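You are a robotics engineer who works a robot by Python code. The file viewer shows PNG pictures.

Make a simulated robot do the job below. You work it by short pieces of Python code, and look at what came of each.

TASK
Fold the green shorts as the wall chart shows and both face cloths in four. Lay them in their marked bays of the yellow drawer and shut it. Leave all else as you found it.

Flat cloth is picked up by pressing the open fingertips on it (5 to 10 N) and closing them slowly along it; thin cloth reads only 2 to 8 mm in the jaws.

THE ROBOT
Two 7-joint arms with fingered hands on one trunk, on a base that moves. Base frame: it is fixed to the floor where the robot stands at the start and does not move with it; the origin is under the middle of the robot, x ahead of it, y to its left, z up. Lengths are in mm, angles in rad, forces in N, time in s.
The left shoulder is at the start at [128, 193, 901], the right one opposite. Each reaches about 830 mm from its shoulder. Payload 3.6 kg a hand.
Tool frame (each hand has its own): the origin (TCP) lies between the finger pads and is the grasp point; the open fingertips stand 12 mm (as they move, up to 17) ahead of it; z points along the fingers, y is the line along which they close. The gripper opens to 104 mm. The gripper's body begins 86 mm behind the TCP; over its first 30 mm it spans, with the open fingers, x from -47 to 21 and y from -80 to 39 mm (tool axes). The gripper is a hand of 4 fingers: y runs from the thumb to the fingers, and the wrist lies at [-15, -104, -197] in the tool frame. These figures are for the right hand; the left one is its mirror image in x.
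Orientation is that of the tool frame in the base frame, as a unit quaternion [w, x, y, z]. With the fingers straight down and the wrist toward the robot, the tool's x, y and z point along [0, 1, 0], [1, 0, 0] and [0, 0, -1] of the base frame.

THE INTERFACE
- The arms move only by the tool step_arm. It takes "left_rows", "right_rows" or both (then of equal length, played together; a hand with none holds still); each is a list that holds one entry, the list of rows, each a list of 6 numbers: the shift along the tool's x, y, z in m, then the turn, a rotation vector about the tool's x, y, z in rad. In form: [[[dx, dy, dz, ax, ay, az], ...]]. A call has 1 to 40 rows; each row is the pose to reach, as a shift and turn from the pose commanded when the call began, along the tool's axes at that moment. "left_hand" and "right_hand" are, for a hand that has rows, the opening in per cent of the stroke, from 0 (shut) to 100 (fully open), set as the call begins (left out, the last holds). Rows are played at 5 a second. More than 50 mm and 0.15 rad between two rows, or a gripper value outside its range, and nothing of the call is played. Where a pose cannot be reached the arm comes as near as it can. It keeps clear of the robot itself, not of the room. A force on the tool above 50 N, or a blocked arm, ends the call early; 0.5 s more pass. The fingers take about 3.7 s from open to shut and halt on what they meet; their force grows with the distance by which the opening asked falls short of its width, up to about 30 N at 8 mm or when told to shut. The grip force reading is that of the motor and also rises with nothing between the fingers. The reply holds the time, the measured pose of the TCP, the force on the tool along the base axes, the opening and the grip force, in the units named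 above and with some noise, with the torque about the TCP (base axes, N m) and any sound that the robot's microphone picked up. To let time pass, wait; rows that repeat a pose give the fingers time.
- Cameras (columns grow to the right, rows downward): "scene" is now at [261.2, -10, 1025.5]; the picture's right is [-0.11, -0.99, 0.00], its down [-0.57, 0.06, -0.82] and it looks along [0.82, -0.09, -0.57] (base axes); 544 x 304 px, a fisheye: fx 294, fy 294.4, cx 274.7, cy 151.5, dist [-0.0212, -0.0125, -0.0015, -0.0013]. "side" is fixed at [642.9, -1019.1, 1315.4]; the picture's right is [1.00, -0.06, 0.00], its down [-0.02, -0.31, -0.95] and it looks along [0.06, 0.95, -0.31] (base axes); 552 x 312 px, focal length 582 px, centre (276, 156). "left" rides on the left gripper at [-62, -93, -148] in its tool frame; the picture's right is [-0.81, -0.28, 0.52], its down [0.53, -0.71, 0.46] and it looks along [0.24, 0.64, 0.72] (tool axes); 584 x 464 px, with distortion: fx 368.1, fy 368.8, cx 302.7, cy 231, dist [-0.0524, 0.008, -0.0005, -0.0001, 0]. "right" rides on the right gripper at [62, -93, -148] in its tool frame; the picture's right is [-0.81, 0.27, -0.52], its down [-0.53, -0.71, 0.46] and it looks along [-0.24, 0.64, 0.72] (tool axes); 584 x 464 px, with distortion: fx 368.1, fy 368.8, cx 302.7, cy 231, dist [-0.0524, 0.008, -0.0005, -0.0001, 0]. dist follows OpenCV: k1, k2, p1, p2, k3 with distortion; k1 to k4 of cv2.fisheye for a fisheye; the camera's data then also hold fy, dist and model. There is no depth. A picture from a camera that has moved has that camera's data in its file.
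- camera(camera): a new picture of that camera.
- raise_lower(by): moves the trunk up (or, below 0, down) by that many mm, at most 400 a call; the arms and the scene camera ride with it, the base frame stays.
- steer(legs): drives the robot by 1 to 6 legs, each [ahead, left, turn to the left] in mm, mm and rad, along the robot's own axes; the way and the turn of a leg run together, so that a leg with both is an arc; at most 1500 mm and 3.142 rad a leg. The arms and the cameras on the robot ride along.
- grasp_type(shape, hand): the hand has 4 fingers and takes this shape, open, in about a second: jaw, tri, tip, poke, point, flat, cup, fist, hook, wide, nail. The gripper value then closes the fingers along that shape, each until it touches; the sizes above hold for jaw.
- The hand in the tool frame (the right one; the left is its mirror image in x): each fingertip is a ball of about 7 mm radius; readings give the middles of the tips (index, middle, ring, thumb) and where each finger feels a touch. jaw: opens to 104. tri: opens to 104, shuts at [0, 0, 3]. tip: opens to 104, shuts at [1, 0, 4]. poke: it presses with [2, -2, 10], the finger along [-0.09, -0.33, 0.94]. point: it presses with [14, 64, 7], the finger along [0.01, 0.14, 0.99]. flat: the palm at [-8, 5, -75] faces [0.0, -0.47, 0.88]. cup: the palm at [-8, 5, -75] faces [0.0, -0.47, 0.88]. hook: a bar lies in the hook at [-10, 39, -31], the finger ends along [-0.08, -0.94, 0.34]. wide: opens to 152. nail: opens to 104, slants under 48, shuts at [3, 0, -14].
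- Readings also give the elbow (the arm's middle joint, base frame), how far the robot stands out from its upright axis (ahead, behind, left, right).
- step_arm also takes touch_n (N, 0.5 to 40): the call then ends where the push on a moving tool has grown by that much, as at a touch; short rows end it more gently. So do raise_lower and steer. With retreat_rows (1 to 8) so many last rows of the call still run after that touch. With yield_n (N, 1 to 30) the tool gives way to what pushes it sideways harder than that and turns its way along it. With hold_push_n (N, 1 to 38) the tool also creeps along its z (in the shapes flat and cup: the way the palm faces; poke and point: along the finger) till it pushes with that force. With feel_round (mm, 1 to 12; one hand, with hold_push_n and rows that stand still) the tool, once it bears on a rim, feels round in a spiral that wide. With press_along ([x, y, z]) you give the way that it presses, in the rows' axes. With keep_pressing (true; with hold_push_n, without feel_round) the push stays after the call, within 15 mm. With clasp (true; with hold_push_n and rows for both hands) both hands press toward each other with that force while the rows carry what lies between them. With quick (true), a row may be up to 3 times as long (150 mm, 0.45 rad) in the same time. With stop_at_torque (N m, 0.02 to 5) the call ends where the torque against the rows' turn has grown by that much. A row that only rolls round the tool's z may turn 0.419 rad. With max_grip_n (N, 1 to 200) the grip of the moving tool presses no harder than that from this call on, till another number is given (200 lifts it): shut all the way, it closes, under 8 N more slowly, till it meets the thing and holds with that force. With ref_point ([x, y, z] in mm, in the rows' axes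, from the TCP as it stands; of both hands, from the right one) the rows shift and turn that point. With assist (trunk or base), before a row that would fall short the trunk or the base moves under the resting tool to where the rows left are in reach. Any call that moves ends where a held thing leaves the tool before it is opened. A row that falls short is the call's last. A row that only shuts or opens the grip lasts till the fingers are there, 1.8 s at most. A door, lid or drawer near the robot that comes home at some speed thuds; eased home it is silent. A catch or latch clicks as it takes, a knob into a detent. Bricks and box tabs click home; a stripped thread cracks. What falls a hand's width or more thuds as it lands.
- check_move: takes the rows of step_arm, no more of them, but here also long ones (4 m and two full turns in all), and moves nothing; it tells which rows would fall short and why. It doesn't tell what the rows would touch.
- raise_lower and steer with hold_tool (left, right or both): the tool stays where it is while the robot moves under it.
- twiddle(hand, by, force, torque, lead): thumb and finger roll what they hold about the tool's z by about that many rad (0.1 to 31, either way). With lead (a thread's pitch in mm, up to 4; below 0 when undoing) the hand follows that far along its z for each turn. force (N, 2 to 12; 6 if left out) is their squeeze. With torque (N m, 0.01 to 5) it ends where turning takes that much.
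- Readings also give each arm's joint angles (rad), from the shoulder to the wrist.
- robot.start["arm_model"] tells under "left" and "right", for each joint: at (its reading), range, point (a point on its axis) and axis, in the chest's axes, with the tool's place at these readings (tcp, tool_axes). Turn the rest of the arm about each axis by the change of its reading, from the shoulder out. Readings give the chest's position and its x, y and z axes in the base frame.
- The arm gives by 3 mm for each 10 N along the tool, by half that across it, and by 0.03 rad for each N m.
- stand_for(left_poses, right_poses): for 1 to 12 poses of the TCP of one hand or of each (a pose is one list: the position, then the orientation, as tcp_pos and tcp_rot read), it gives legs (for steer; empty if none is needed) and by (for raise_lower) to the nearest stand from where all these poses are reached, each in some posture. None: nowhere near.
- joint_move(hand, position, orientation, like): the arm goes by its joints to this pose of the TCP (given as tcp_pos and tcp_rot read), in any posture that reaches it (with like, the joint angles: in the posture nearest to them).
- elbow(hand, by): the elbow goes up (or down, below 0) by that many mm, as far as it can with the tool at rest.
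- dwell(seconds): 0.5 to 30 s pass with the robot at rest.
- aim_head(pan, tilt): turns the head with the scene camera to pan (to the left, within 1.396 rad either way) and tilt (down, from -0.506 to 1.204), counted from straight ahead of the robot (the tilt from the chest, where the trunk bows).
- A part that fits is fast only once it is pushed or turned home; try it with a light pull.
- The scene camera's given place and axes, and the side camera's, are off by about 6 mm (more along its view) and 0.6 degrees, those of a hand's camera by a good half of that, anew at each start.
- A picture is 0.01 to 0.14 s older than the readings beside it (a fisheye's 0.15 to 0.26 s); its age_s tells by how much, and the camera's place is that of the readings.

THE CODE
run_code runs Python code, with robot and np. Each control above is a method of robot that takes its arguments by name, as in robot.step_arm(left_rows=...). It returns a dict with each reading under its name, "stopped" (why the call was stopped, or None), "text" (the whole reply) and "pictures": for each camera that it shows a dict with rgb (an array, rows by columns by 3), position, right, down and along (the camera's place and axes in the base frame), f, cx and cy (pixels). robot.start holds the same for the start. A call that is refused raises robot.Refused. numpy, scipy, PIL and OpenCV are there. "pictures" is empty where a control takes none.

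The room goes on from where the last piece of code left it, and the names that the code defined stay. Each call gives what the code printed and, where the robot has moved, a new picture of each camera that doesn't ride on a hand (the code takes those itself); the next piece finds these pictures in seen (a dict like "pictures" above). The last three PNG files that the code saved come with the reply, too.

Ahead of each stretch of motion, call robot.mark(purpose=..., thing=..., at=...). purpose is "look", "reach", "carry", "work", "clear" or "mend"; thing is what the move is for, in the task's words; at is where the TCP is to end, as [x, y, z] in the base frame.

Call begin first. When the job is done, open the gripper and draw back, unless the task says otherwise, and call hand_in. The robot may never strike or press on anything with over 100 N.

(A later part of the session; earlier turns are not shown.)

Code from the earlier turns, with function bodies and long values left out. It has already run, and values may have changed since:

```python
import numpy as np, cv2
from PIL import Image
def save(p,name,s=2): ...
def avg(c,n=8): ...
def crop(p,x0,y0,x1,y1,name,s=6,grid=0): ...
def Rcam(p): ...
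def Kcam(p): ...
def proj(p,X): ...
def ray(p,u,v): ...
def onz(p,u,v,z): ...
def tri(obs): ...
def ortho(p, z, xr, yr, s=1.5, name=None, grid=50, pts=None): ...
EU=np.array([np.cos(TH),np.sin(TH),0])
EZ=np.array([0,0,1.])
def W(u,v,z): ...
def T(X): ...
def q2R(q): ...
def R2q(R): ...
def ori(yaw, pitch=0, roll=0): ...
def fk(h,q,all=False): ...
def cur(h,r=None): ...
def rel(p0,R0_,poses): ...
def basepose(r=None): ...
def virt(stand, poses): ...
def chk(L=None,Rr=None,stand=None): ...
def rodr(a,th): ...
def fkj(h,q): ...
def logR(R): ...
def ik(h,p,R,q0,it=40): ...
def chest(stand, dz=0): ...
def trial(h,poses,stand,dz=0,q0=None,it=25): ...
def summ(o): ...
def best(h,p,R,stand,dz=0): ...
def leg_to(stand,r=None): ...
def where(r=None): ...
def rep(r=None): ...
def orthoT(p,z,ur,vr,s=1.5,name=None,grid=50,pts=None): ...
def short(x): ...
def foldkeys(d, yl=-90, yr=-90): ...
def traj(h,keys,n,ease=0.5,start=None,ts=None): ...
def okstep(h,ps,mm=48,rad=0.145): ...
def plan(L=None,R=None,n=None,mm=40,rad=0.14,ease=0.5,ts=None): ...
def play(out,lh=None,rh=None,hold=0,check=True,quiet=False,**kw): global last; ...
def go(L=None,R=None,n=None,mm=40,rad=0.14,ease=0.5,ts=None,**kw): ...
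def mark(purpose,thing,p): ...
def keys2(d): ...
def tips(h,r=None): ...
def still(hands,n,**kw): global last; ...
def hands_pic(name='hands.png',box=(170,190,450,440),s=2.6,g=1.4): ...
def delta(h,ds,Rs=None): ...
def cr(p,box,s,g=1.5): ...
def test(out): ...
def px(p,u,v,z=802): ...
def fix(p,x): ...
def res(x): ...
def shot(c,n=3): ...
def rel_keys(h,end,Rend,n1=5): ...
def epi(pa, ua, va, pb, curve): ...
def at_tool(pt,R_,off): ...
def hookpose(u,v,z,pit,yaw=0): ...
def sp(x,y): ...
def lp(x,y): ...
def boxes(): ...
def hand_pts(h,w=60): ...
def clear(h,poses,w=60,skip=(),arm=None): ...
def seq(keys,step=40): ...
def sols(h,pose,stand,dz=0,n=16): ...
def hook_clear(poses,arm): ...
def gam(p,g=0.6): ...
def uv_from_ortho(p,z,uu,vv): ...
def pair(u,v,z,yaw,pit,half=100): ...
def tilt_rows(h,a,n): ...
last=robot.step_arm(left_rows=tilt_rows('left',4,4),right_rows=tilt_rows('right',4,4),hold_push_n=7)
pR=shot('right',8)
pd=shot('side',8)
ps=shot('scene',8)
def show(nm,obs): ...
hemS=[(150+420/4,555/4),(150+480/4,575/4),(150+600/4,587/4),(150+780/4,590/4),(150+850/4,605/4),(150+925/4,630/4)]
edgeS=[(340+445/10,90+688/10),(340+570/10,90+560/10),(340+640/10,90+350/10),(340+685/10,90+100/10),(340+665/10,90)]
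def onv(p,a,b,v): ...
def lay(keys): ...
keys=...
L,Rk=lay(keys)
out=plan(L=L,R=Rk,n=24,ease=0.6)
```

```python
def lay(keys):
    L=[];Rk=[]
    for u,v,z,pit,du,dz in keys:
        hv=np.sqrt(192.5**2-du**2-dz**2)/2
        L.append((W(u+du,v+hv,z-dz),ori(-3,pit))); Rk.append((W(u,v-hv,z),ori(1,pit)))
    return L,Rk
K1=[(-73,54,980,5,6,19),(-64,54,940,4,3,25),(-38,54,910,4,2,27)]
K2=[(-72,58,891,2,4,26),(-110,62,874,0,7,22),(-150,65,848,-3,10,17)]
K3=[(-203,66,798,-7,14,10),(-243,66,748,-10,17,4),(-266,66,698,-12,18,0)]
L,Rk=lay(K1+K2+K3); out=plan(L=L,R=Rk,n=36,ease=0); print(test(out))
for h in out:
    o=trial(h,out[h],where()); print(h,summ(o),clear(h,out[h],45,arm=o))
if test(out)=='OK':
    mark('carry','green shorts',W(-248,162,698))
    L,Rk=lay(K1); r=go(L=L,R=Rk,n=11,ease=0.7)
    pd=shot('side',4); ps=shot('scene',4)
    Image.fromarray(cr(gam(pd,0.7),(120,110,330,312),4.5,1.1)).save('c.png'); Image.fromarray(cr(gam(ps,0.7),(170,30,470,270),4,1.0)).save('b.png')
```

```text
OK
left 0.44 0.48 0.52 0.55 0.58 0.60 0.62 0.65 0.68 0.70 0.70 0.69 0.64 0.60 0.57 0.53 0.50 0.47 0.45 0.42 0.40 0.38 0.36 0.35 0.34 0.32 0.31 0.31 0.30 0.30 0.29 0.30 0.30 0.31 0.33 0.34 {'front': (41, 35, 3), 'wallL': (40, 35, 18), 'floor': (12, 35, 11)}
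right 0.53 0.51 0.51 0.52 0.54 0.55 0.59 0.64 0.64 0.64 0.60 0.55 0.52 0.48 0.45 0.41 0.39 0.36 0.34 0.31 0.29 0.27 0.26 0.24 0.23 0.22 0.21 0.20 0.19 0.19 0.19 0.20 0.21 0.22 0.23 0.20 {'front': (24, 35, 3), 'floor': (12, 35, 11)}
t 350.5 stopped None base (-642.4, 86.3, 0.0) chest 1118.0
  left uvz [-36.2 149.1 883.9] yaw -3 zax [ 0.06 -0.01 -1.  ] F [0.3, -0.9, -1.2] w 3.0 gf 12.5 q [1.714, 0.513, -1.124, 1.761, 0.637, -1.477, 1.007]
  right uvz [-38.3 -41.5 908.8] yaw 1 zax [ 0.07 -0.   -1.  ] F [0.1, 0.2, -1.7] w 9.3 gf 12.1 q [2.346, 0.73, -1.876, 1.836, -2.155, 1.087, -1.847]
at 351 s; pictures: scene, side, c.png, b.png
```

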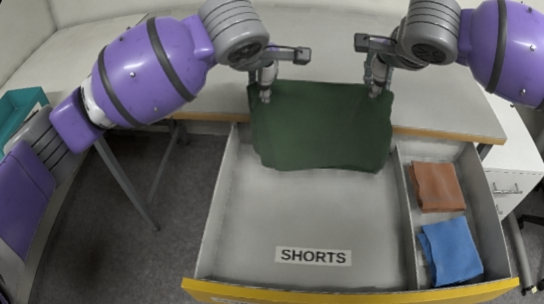

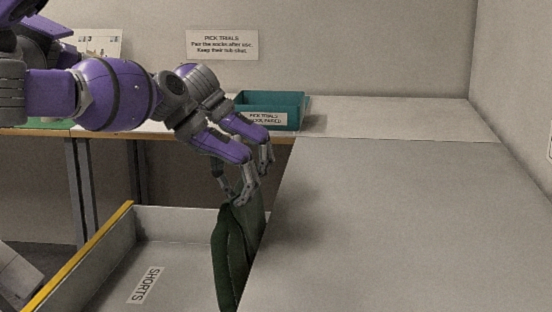

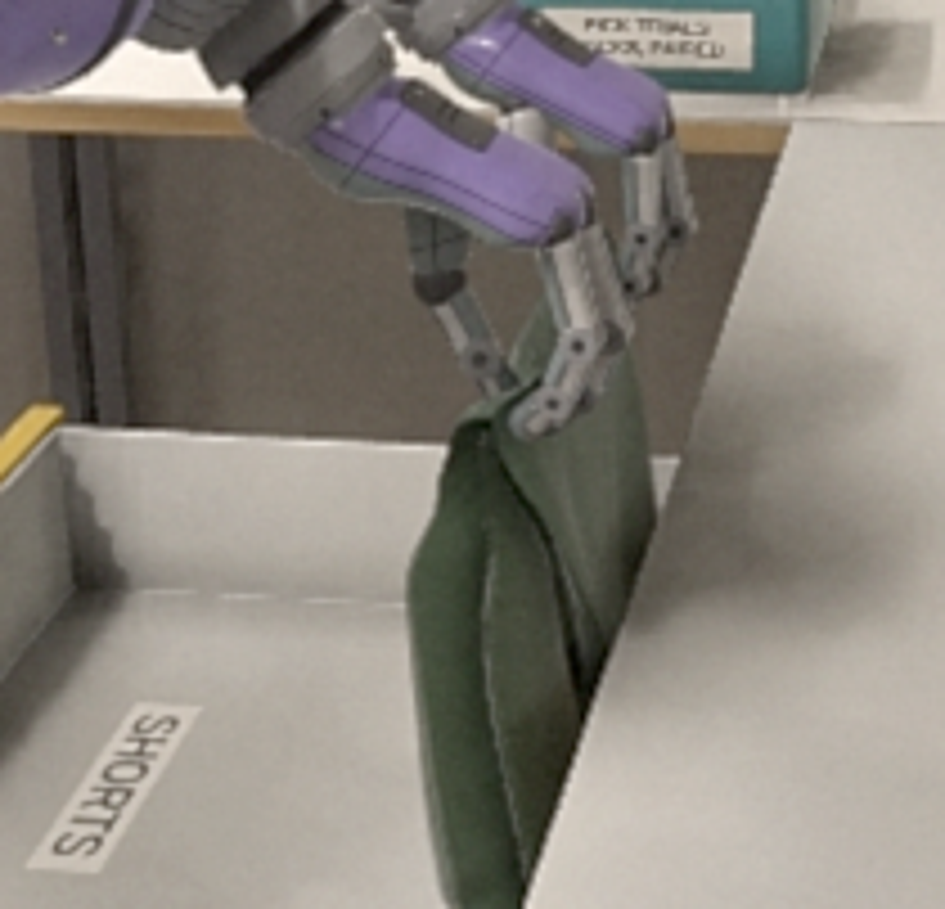

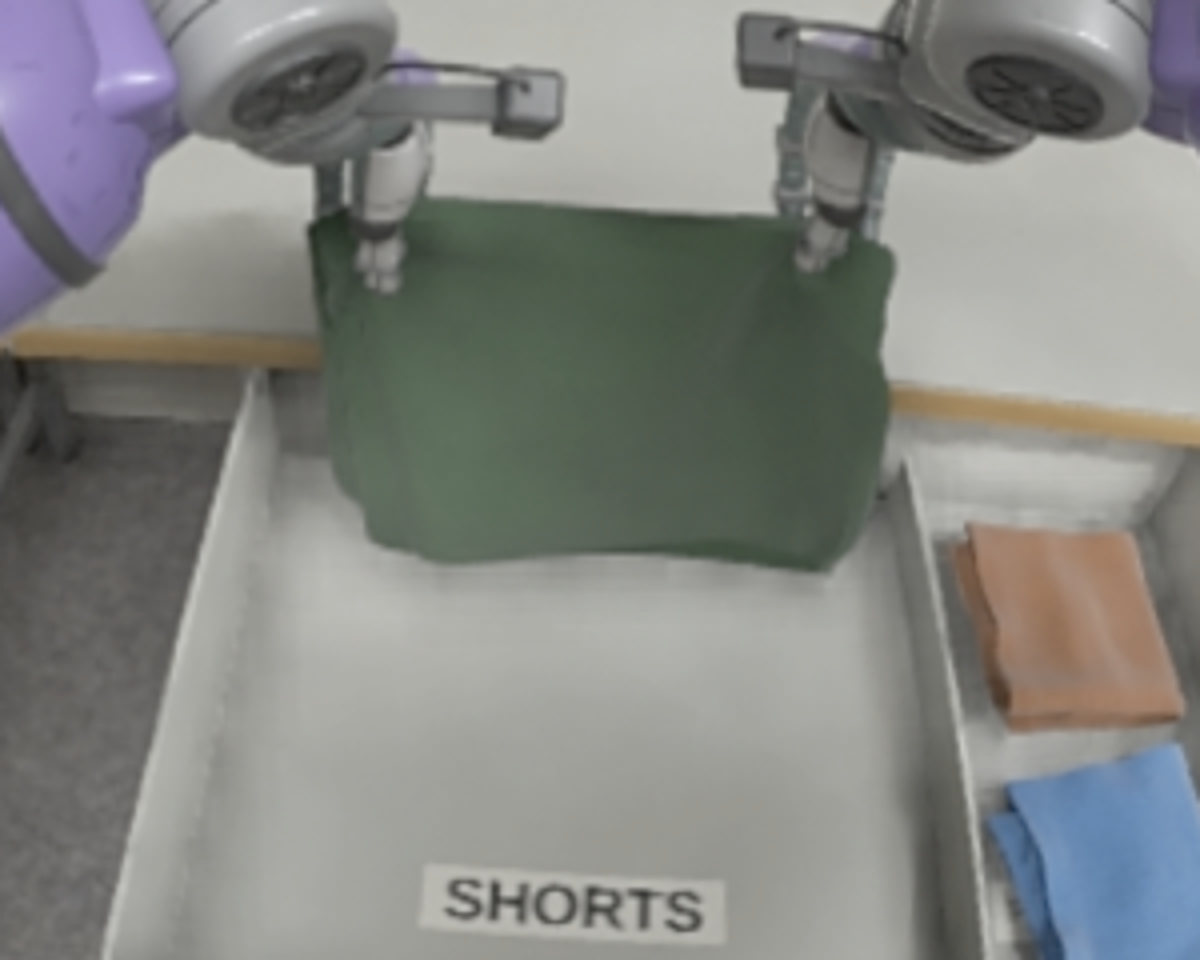

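```python
L,Rk=lay(K2); r=go(L=L,R=Rk,n=10,ease=0.4)
pd=shot('side',4); ps=shot('scene',4); pR=shot('right',3); pL=shot('left',3)
Image.fromarray(cr(gam(pd,0.7),(100,110,310,312),4.5,1.1)).save('c.png'); Image.fromarray(cr(gam(ps,0.7),(170,30,470,270),4,1.0)).save('b.png')
Image.fromarray(np.hstack([cr(pL,(150,100,584,464),1.5,1.5),cr(pR,(0,100,434,464),1.5,1.4)])).save('a.png')
```

```text
t 354.6 stopped None base (-642.4, 86.3, 0.0) chest 1117.7
  left uvz [-139.8  160.9  830.3] yaw -3 zax [-0.05  0.   -1.  ] F [0.3, -1.0, -1.0] w 2.9 gf 11.7 q [1.58, 0.649, -1.183, 2.084, 0.641, -1.59, 1.178]
  right uvz [-150.3  -30.5  849.2] yaw 1 zax [-0.06  0.   -1.  ] F [0.2, 0.3, -1.0] w 9.3 gf 12.3 q [2.281, 0.808, -1.939, 2.178, -2.251, 1.216, -1.604]
at 355 s; pictures: scene, side, c.png, b.png, a.png
```

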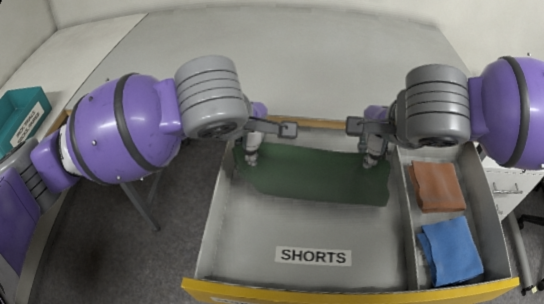

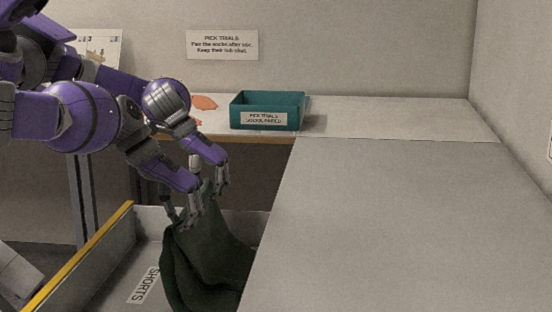

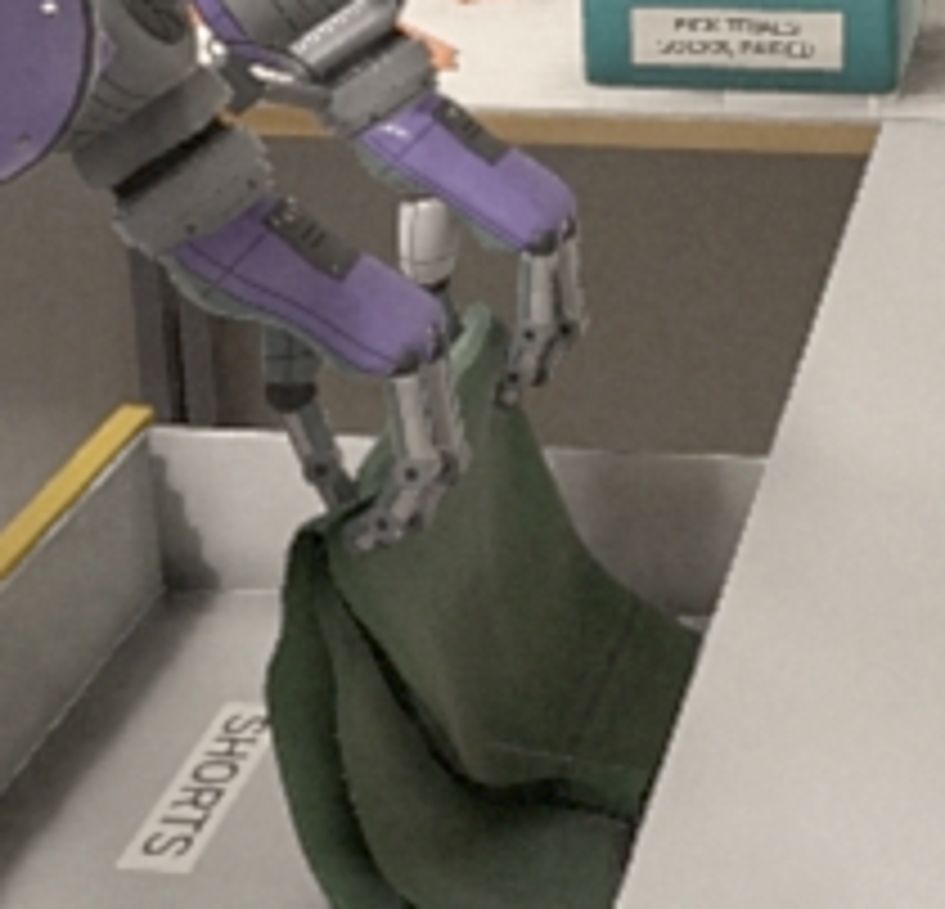

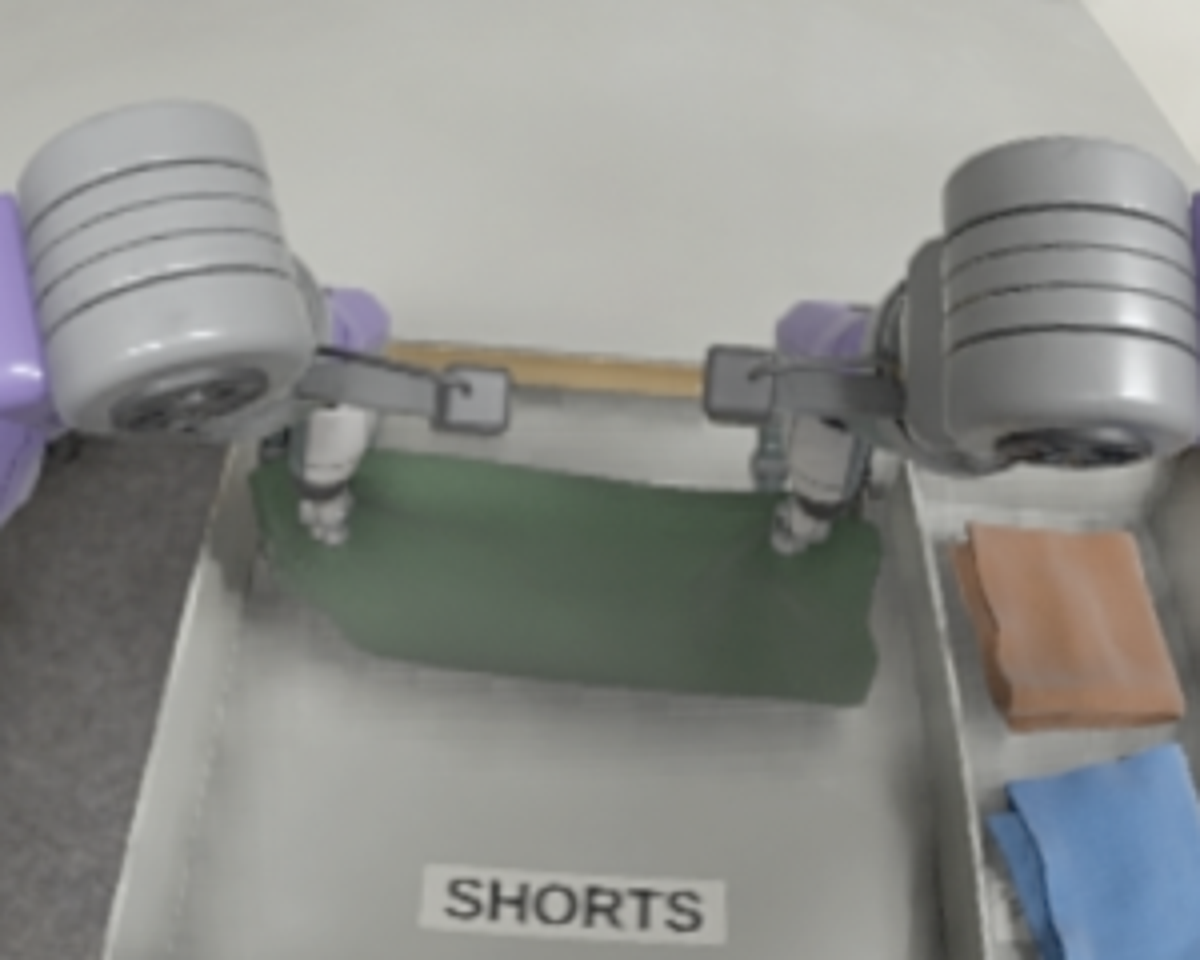

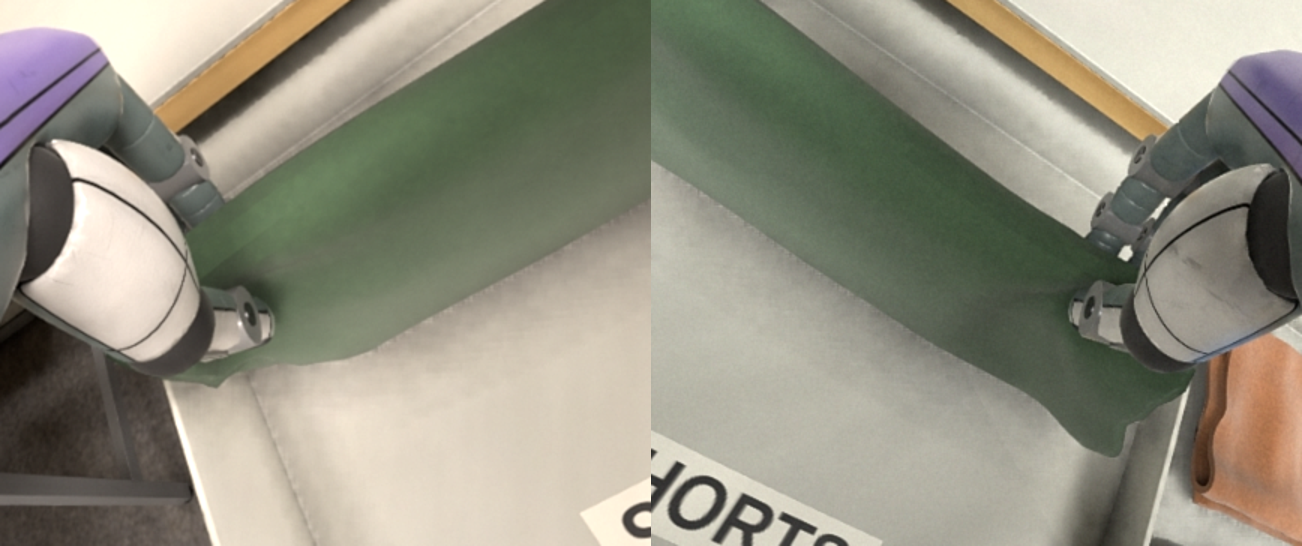

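```python
K3=[(-203,66,798,-7,14,10),(-243,65,748,-10,17,4),(-264,64,697,-12,18,0)]
L,Rk=lay(K3); r=go(L=L,R=Rk,n=13,ease=0.6)
print(tips('left').round(),tips('right').round())
pd=shot('side',4); ps=shot('scene',4); pR=shot('right',3); pL=shot('left',3)
Image.fromarray(cr(gam(pd,0.7),(60,130,290,312),4.5,1.1)).save('c.png'); Image.fromarray(cr(gam(ps,0.7),(170,80,470,304),4,1.0)).save('b.png')
Image.fromarray(np.hstack([cr(gam(pL,0.7),(0,0,584,464),1.15,1.1),cr(gam(pR,0.7),(0,0,584,464),1.15,1.1)])).save('a.png')
```

```text
t 357.7 stopped None base (-642.4, 86.3, 0.0) chest 1118.3
  left uvz [-246.3  158.9  697.6] yaw -3 zax [-0.2   0.01 -0.98] F [0.1, -0.2, 1.9] w 3.1 gf 12.4 q [1.286, 0.689, -1.349, 2.145, 0.424, -1.501, 1.318]
  right uvz [-263.7  -31.3  697.8] yaw 1 zax [-0.2  -0.01 -0.98] F [-1.1, 0.2, 1.5] w 9.3 gf 11.9 q [1.918, 0.773, -2.11, 2.243, -2.634, 1.225, -1.342]
[[-239.  152.  692.]
 [-237.  169.  692.]
 [-240.  187.  696.]
 [-257.  159.  697.]] [[-249.  -25.  691.]
 [-250.  -42.  691.]
 [-255.  -58.  696.]
 [-268.  -31.  696.]]
at 358 s; pictures: scene, side, c.png, b.png, a.png
```

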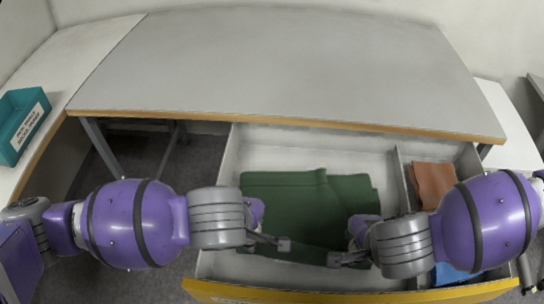

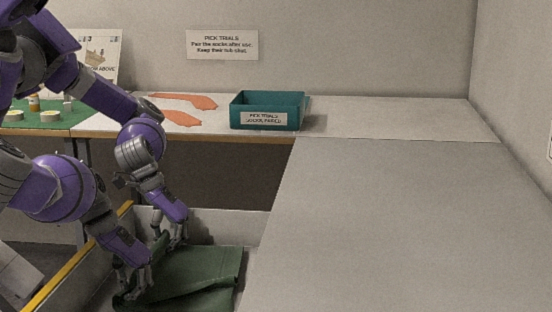

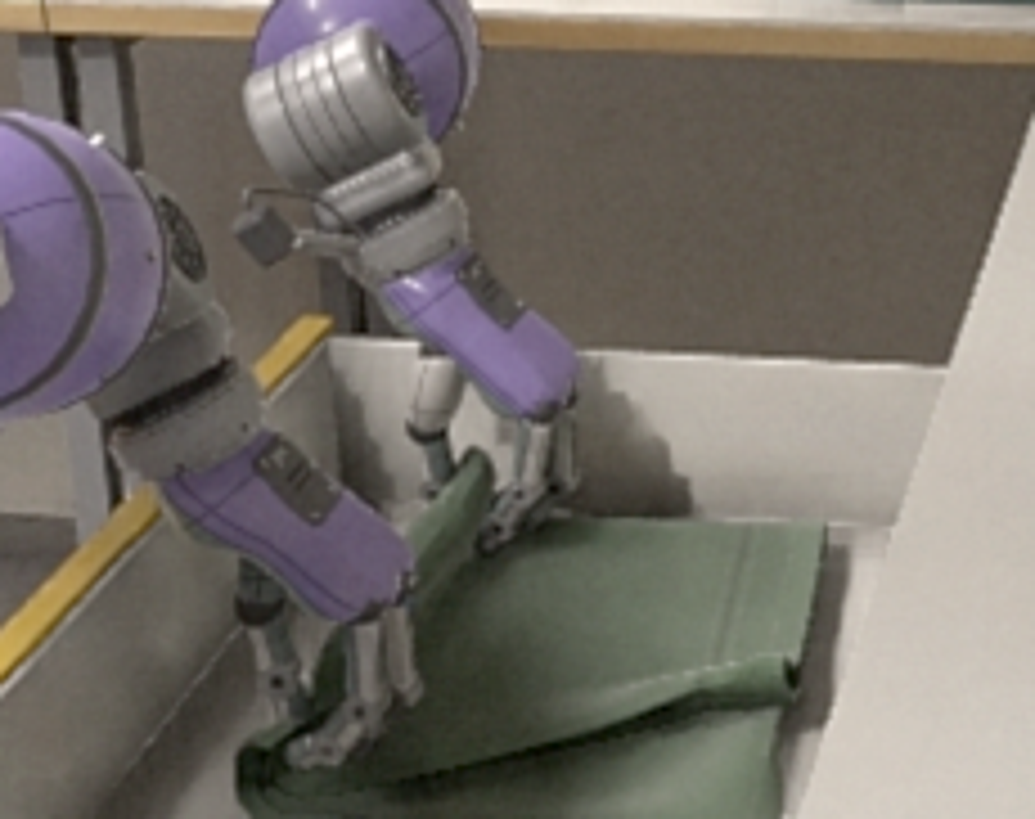

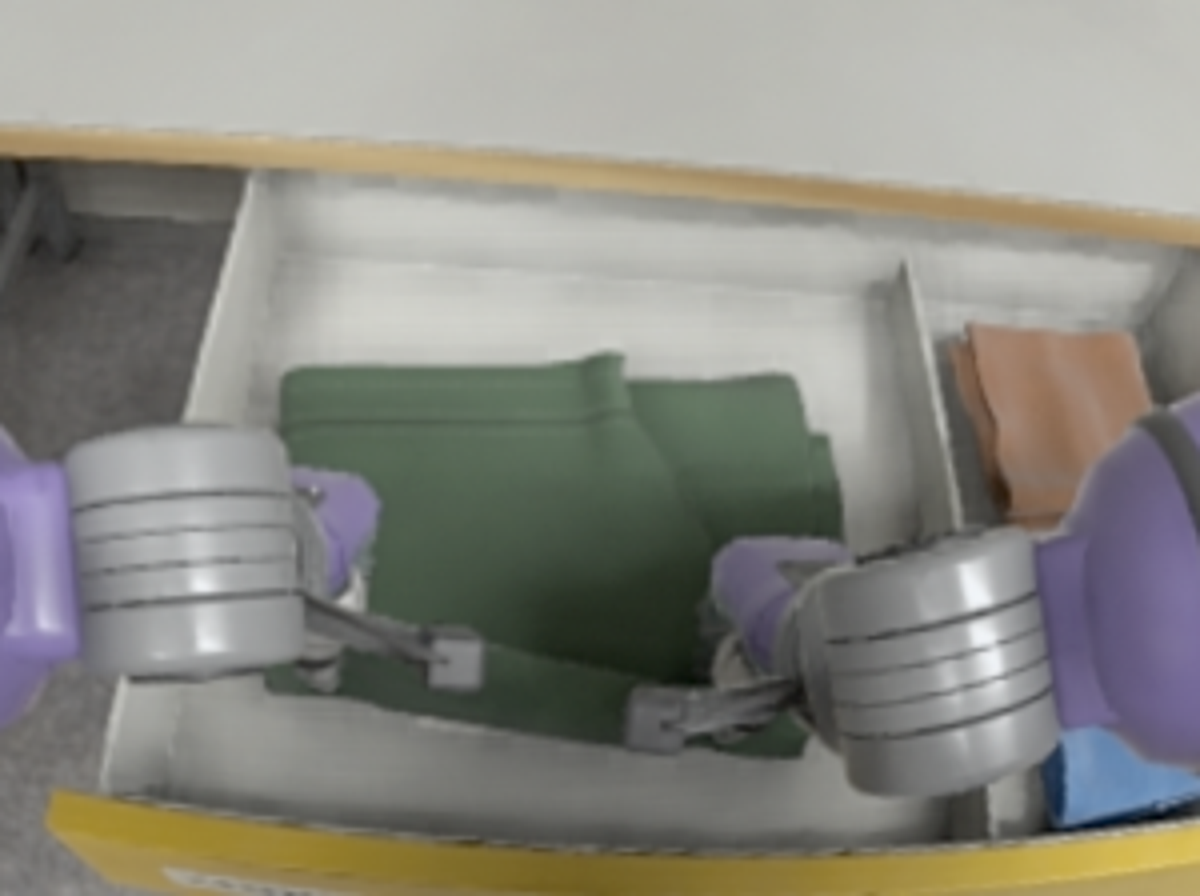

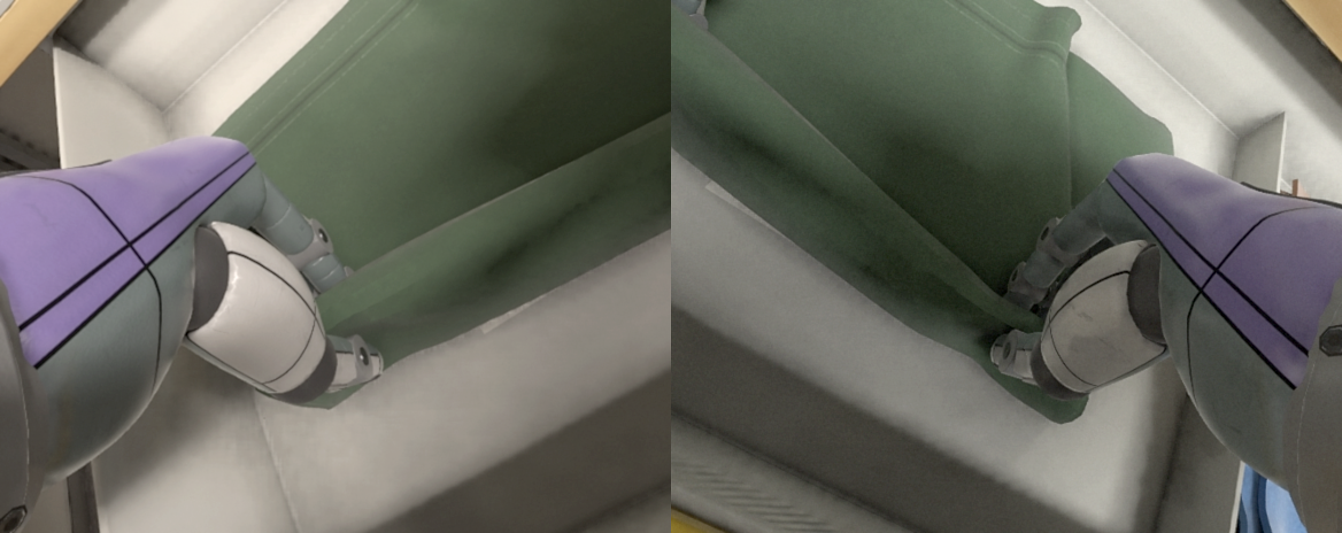

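```python
mark('clear','green shorts',cur('left')[0]+30*EZ)
ds=[(-1.1*(i+1),0,1.5*(i+1)) for i in range(9)]
out={h:delta(h,ds) for h in ('left','right')}
print({h:clear(h,out[h],50) for h in out})
r=play(out,lh=46,rh=46)
print(tips('left').round(),tips('right').round())
pd=shot('side',4); ps=shot('scene',4); pR=shot('right',3); pL=shot('left',3)
Image.fromarray(cr(gam(pd,0.7),(60,130,290,312),4.5,1.1)).save('c.png')
Image.fromarray(np.hstack([cr(gam(pL,0.7),(0,0,584,464),1.15,1.1),cr(gam(pR,0.7),(0,0,584,464),1.15,1.1)])).save('a.png')
```

```text
{'left': {'front': (34, 8, 2), 'wallL': (42, 0, 18), 'floor': (12, 0, 17)}, 'right': {'front': (17, 8, 2), 'floor': (13, 0, 11)}}
t 359.9 stopped None base (-642.4, 86.2, 0.0) chest 1116.9
  left uvz [-255.5  159.2  710.7] yaw -3 zax [-0.2   0.01 -0.98] F [0.3, -0.3, -0.5] w 47.4 gf 0.0 q [1.312, 0.703, -1.361, 2.208, 0.443, -1.546, 1.349]
  right uvz [-273.4  -32.1  711. ] yaw 1 zax [-0.2  -0.01 -0.98] F [-0.2, 0.1, -0.3] w 47.4 gf 0.1 q [1.957, 0.787, -2.124, 2.309, -2.621, 1.26, -1.321]
[[-226.  152.  700.]
 [-225.  169.  700.]
 [-224.  186.  704.]
 [-288.  161.  715.]] [[-244.  -26.  701.]
 [-244.  -43.  702.]
 [-242.  -58.  704.]
 [-305.  -33.  714.]]
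at 360 s; pictures: scene, side, c.png, a.png
```

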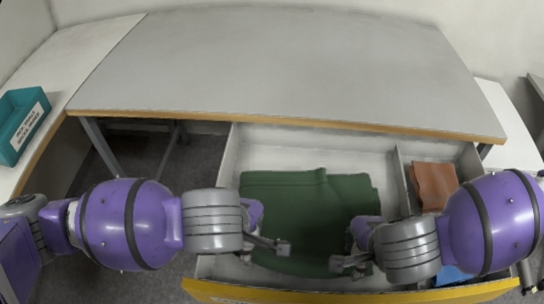

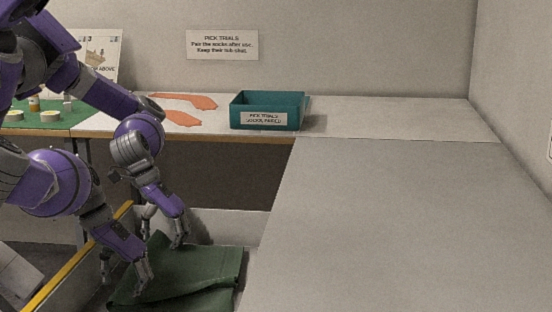

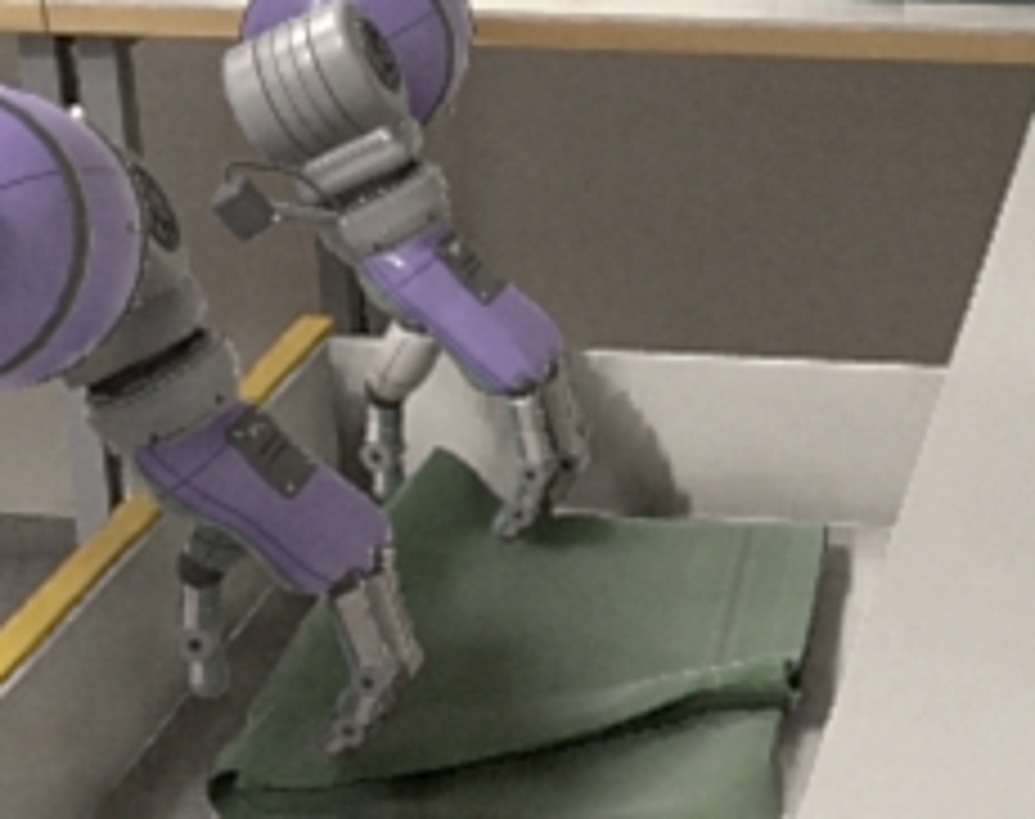

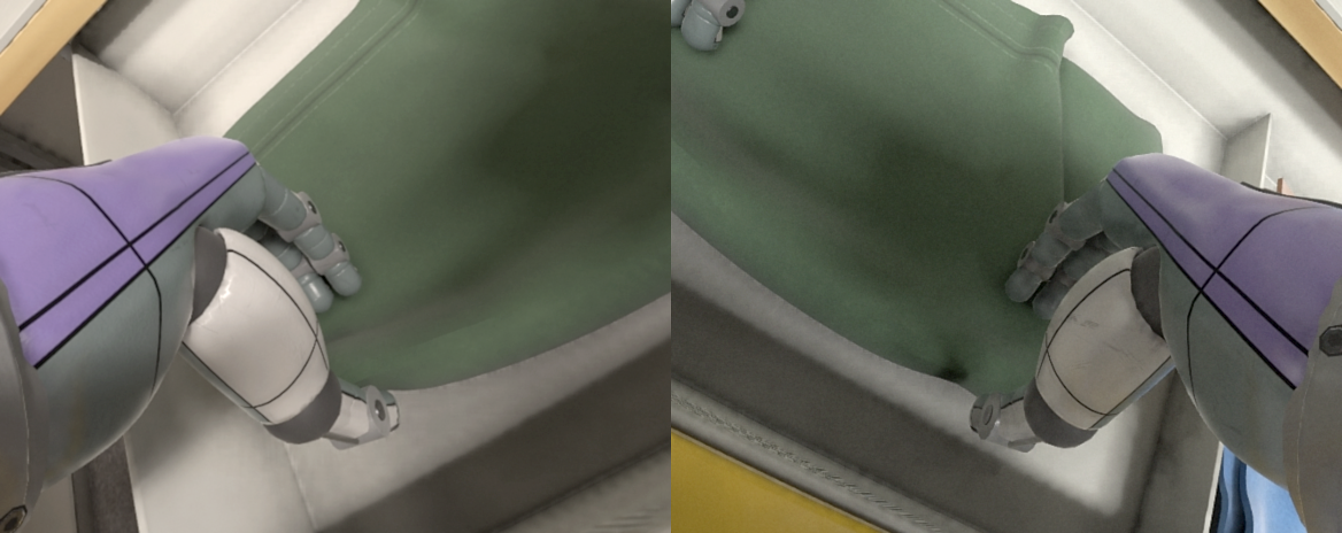

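```python
for v in (175,190,205): print(v,onv(pd,157.3,230,v),onv(pd,146,241,v-30),onv(pd,172,241,v))
print('wb curl',onv(pd,60+795/4.5,130+657/4.5,10), onv(pd,60+795/4.5,130+697/4.5,10))
ps=shot('scene',6)
Image.fromarray(cr(gam(ps,0.55),(190,150,420,300),5,1.0)).save('b.png')
Image.fromarray(np.hstack([orthoT(gam(p_,0.6),690,(-350,0),(-160,250),1.6) for p_ in (pL,pR)])).save('a.png')
```

```text
175 [-267.  175.  729.] [-284.  145.  715.] [-233.  175.  703.]
190 [-272.  190.  722.] [-290.  160.  707.] [-238.  190.  695.]
205 [-277.  205.  714.] [-296.  175.  699.] [-243.  205.  687.]
wb curl [-48.  10. 718.] [-49.  10. 698.]
at 360 s; pictures: b.png, a.png
```

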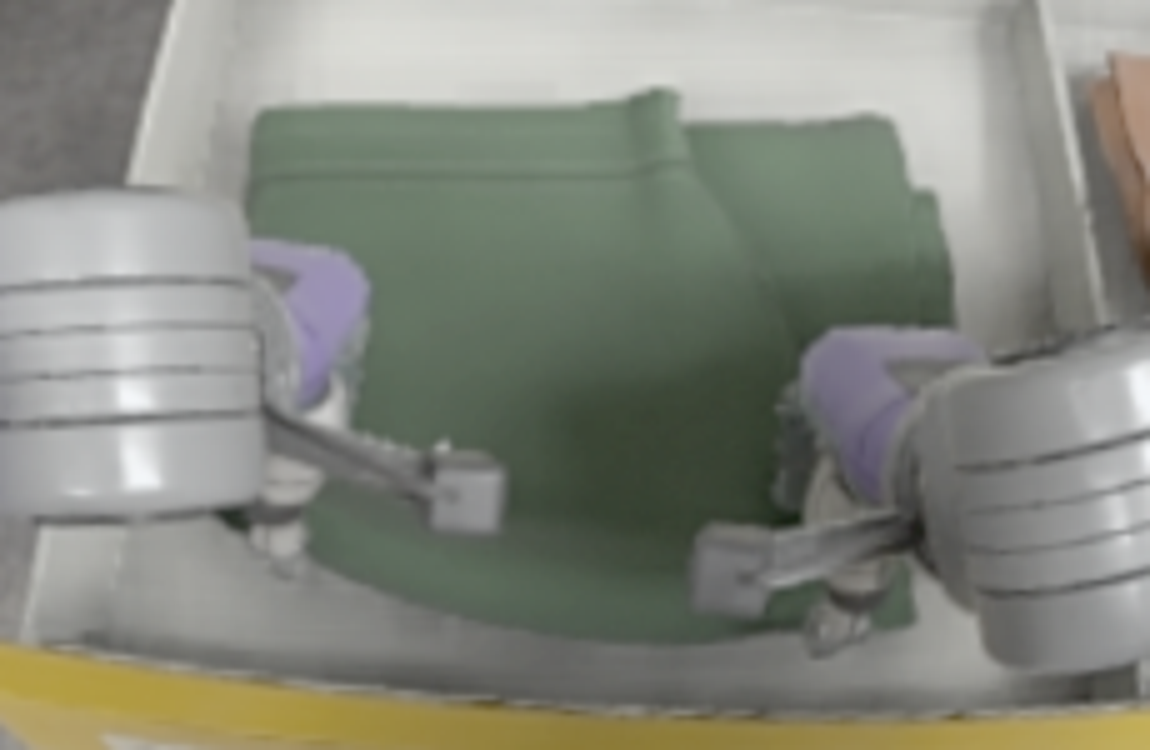

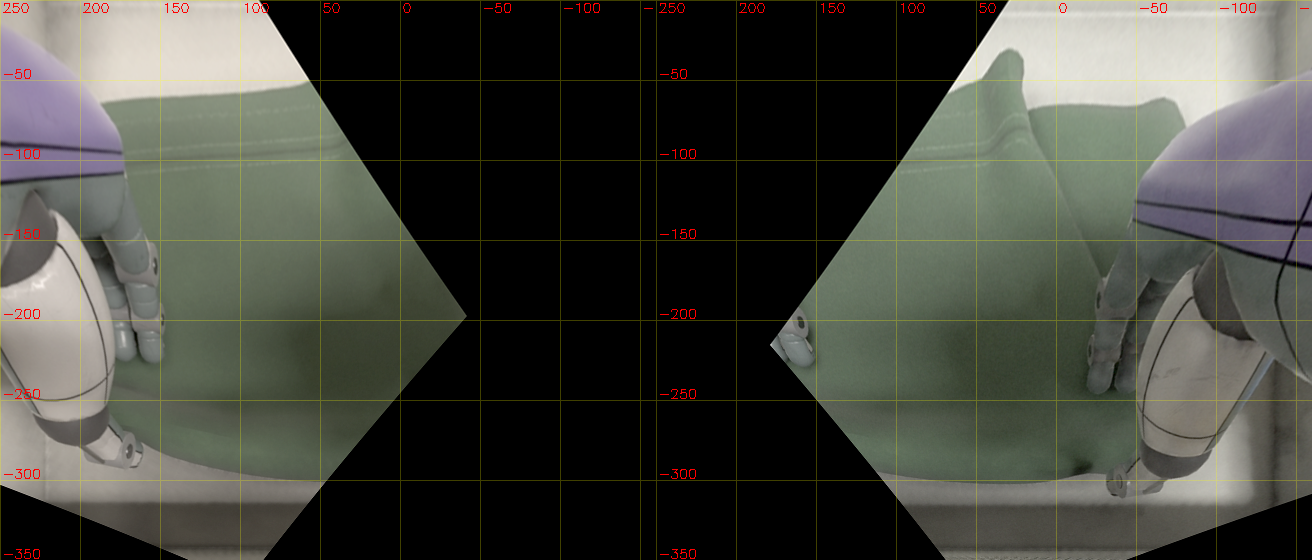

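```python
show('curl end',[(pR,343,14),(ps,323,168),(pd,236.5,276.3)])
show('curl end',[(pR,343,14),(ps,323,168)])
pl,Rl=cur('left'); pr,Rr_=cur('right')
L=[(W(-258,161,742),ori(-3,-12)),(W(-273,166,748),ori(-3,-12)),(W(-276,167,700),ori(-3,-12))]
Rk=[(W(-245,-26,745),ori(1,-10)),(W(-95,22,748),ori(0,2)),(W(-72,28,708),ori(0,3))]
out=plan(L=L,R=Rk,n=14,ease=0.5,ts=[0,0.22,0.65,1]); print(test(out))
for h in out:
    o=trial(h,out[h],where()); print(h,summ(o),clear(h,out[h],25,arm=o))
```

```text
curl end [-54.6  29.4 704.7] [2.0, 3.5, 2.0]
curl end [-61.6  29.4 709.8] [2.1, 2.1]
OK
left 0.27 0.25 0.23 0.22 0.20 0.19 0.17 0.16 0.16 0.16 0.18 0.21 0.23 0.25 {'front': (17, 13, 3), 'wallL': (34, 9, 18), 'floor': (16, 13, 11)}
right 0.18 0.17 0.18 0.20 0.27 0.30 0.30 0.29 0.27 0.27 0.26 0.25 0.23 0.22 {'table': (18, 12, 13), 'front': (26, 0, 2), 'floor': (27, 13, 0)}
at 360 s; pictures: scene, side
```

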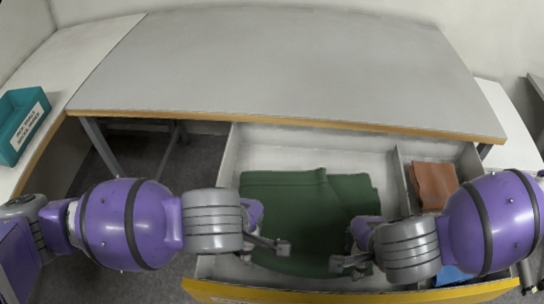

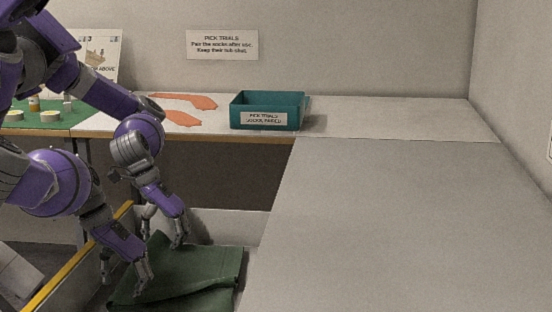

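```python
L=[(W(-258,161,744),ori(-3,-12)),(W(-273,166,748),ori(-3,-12)),(W(-276,167,700),ori(-3,-12))]
Rk=[(W(-245,-26,745),ori(1,-10)),(W(-95,24,746),ori(0,2)),(W(-76,31,701),ori(0,3))]
mark('work','green shorts',W(-276,167,695))
r=go(L=L,R=Rk,n=14,ease=0.5,ts=[0,0.22,0.62,1],lh=20,rh=16)
if r is not None and r['stopped'] is None:
    still(['left','right'],7,hold_push_n=8)
    print(tips('left').round(),tips('right').round())
    pd=shot('side',4); ps=shot('scene',4); pR=shot('right',3); pL=shot('left',3)
    Image.fromarray(cr(gam(pd,0.7),(60,130,290,312),4.5,1.1)).save('c.png')
    Image.fromarray(np.hstack([cr(gam(pL,0.7),(100,100,584,464),1.35,1.1),cr(gam(pR,0.7),(0,100,484,464),1.35,1.1)])).save('a.png')
```

```text
t 363.2 stopped None base (-642.4, 86.3, 0.0) chest 1117.5
  left uvz [-276.7  167.   700.1] yaw -3 zax [-0.21  0.01 -0.98] F [-0.1, 0.1, 0.8] w 21.1 gf 0.1 q [1.25, 0.733, -1.367, 2.248, 0.391, -1.546, 1.358]
  right uvz [-76.4  30.3 700.1] yaw 0 zax [ 0.05  0.   -1.  ] F [-0.1, -0.3, -0.2] w 15.9 gf 0.0 q [1.925, 0.459, -2.0, 1.663, -2.634, 1.037, -1.421]
t 364.7 stopped None base (-642.4, 86.3, 0.0) chest 1117.6
  left uvz [-277.8  166.7  692.4] yaw -3 zax [-0.2   0.01 -0.98] F [1.1, 1.3, 7.5] w 21.0 gf 0.0 q [1.232, 0.731, -1.375, 2.232, 0.361, -1.527, 1.361]
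  right uvz [-76.   31.1 690.1] yaw -0 zax [ 0.05  0.01 -1.  ] F [-1.4, -0.1, 8.0] w 17.5 gf 0.2 q [1.902, 0.447, -2.002, 1.632, -2.649, 1.021, -1.415]
[[-262.  160.  685.]
 [-261.  178.  685.]
 [-258.  193.  689.]
 [-297.  168.  693.]] [[-61.  37. 686.]
 [-61.  21. 687.]
 [-60.   4. 690.]
 [-91.  31. 687.]]
at 365 s; pictures: scene, side, c.png, a.png
```

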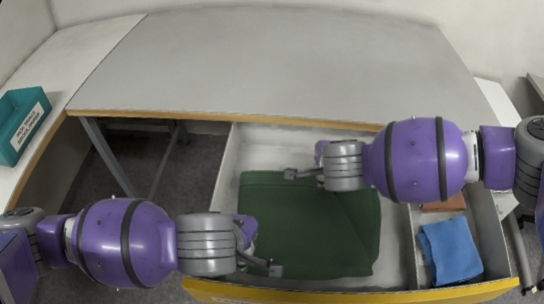

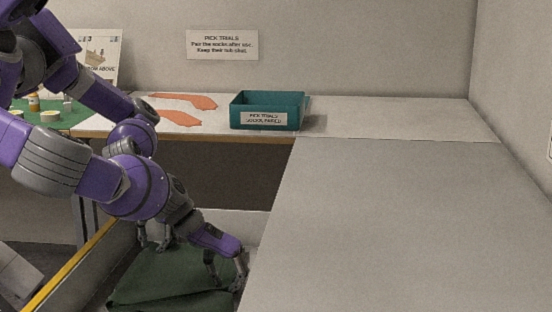

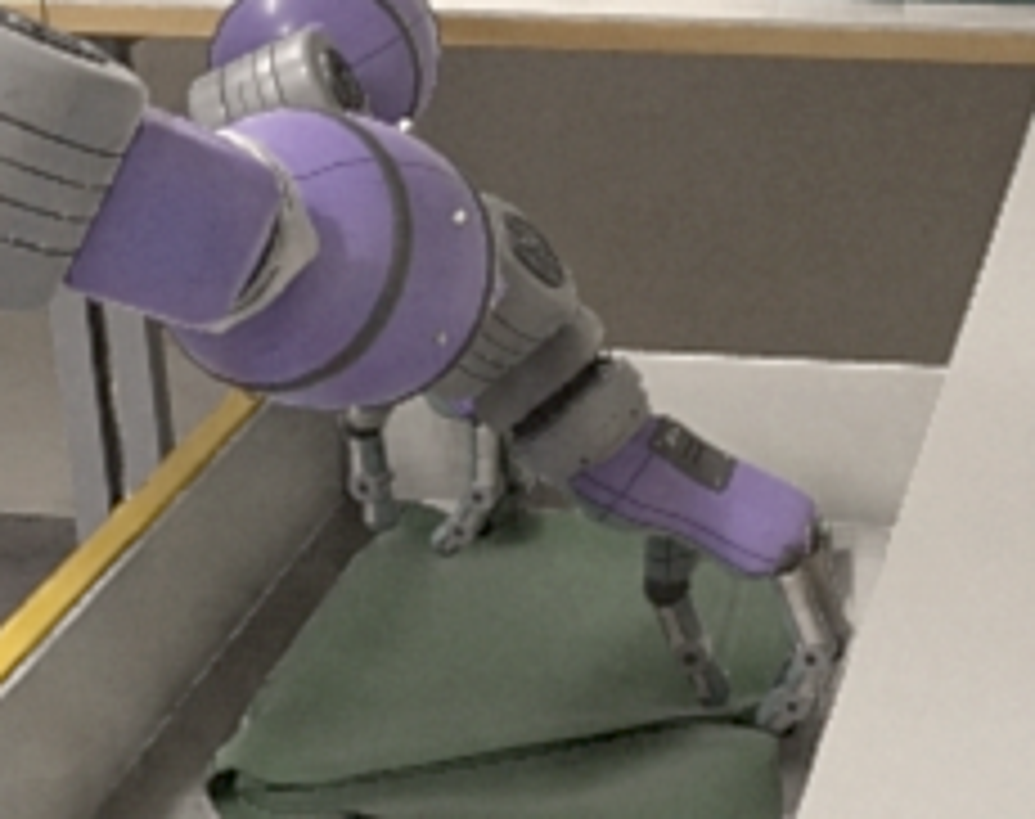

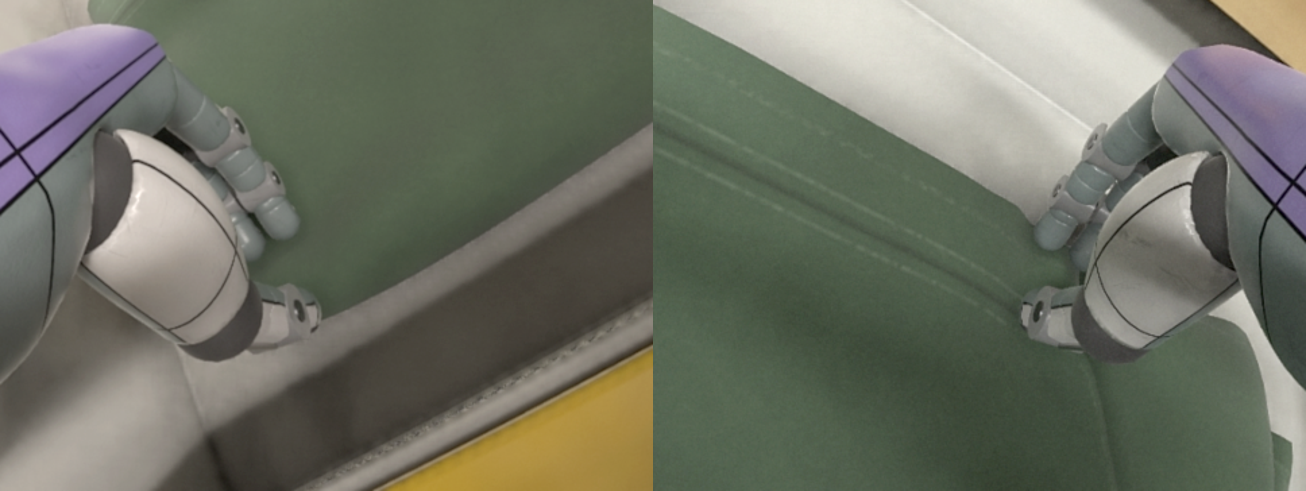

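```python
pl,Rl=cur('left'); qL=np.array(last['left_joint angles'])
def tryp(keys,st,nm,mm=40):
    out=plan(L=keys,mm=mm); ps_=out['left']; o=trial('left',ps_,st)
    print(nm,len(ps_),summ(o)); print('   ',o[-1][0].round(2),'elbow',T(o[-1][3][3]).round(),clear('left',ps_[2:],14,arm=o[2:]))
    if np.allclose(st[:2],where()[:2],atol=3): print('   ',test(out))
    return o
up=[(pl+35*EZ+3*EU,Rl)]
for nm,ks in {
 'a':[(W(-285,150,800),ori(-15,0)),(W(-350,110,815),ori(-25,25)),(W(-400,95,785),ori(-20,45)),(W(-405,95,715),ori(-12,52))],
 'b':[(W(-280,130,800),ori(-5,0)),(W(-345,70,812),ori(-5,25)),(W(-400,60,785),ori(-5,45)),(W(-405,70,715),ori(-5,52))],
 'c':[(W(-280,130,800),ori(10,0)),(W(-345,80,812),ori(20,25)),(W(-400,70,785),ori(15,45)),(W(-405,75,715),ori(8,52))],
 }.items():
    o=tryp(up+ks,where(),nm)
for st in [(-720,86,0),(-750,86,0)]:
    o1=trial('left',[(W(-285+st[0]+642,165,815),ori(-3,10))],st); q0=o1[0][0]
    ks=[(W(-285+st[0]+642,165,815),ori(-3,10)),(W(-402,160,795),ori(-3,35)),(W(-402,160,715),ori(-3,52)),(W(-11,160,712),ori(-3,52))]
    ps_=seq(ks,40); o=trial('left',ps_,st,q0=q0); print(st,summ(o),o[-1][0].round(2))
```

```text
a 14 0.22 0.16 0.07    X    X    X    X    X    X    X 0.10 0.23 0.39 0.53
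    [ 0.33  0.6  -1.49  1.98 -1.79 -1.33  1.77] elbow [-619.  432.  839.] {'front': (13, 9, 17), 'wallL': (41, 0, 17)}
    left hand would fall short: row 5, 6, 7, 8, 9, 10, 11, 12, 13, 14 (row 5: joint 4 at its end (1 is at the shoulder); short by 16.0 mm and 0.122 rad; another posture of the arm reaches the last pose;
b 13 0.22 0.15 0.06 0.00    X    X    X 0.04 0.14 0.26 0.37 0.50 0.62
    [ 0.21  0.43 -1.37  1.89 -1.86 -1.34  1.73] elbow [-656.  382.  827.] {'front': (17, 8, 17), 'handle': (42, 10, 11)}
    left hand would fall short: row 5, 6, 7, 8, 9, 10, 11 (row 5: joint 4 at its end (1 is at the shoulder); short by 10.0 mm and 0.052 rad; another posture of the arm reaches the last pose; with assist
c 14 0.22 0.16 0.09 0.05 0.05 0.06 0.00    X    X    X    X    X    X    X
    [ 1.26 -0.4  -2.57  2.08  0.55 -2.01  3.  ] elbow [-398.  142.  875.] {'front': (19, 9, 11)}
    left hand would fall short: row 10, 11, 12, 13, 14 (row 10: the arm would meet the robot's body; short by 12.0 mm and 0.052 rad; another posture of the arm reaches the last pose; with assist the rob
(-720, 86, 0)    X    X    X 0.20 0.47 0.49 0.54 0.60 0.68 0.78 0.88 0.82 0.75 0.67 [ 1.16  0.27 -1.02  1.05 -1.29 -0.67  2.06]
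(-750, 86, 0)    X    X    X 0.22 0.48 0.52 0.58 0.65 0.75 0.87 0.86 0.79 0.70 0.60 [ 1.26  0.2  -1.07  0.85 -1.35 -0.63  2.21]
at 365 s; pictures: scene, side
```

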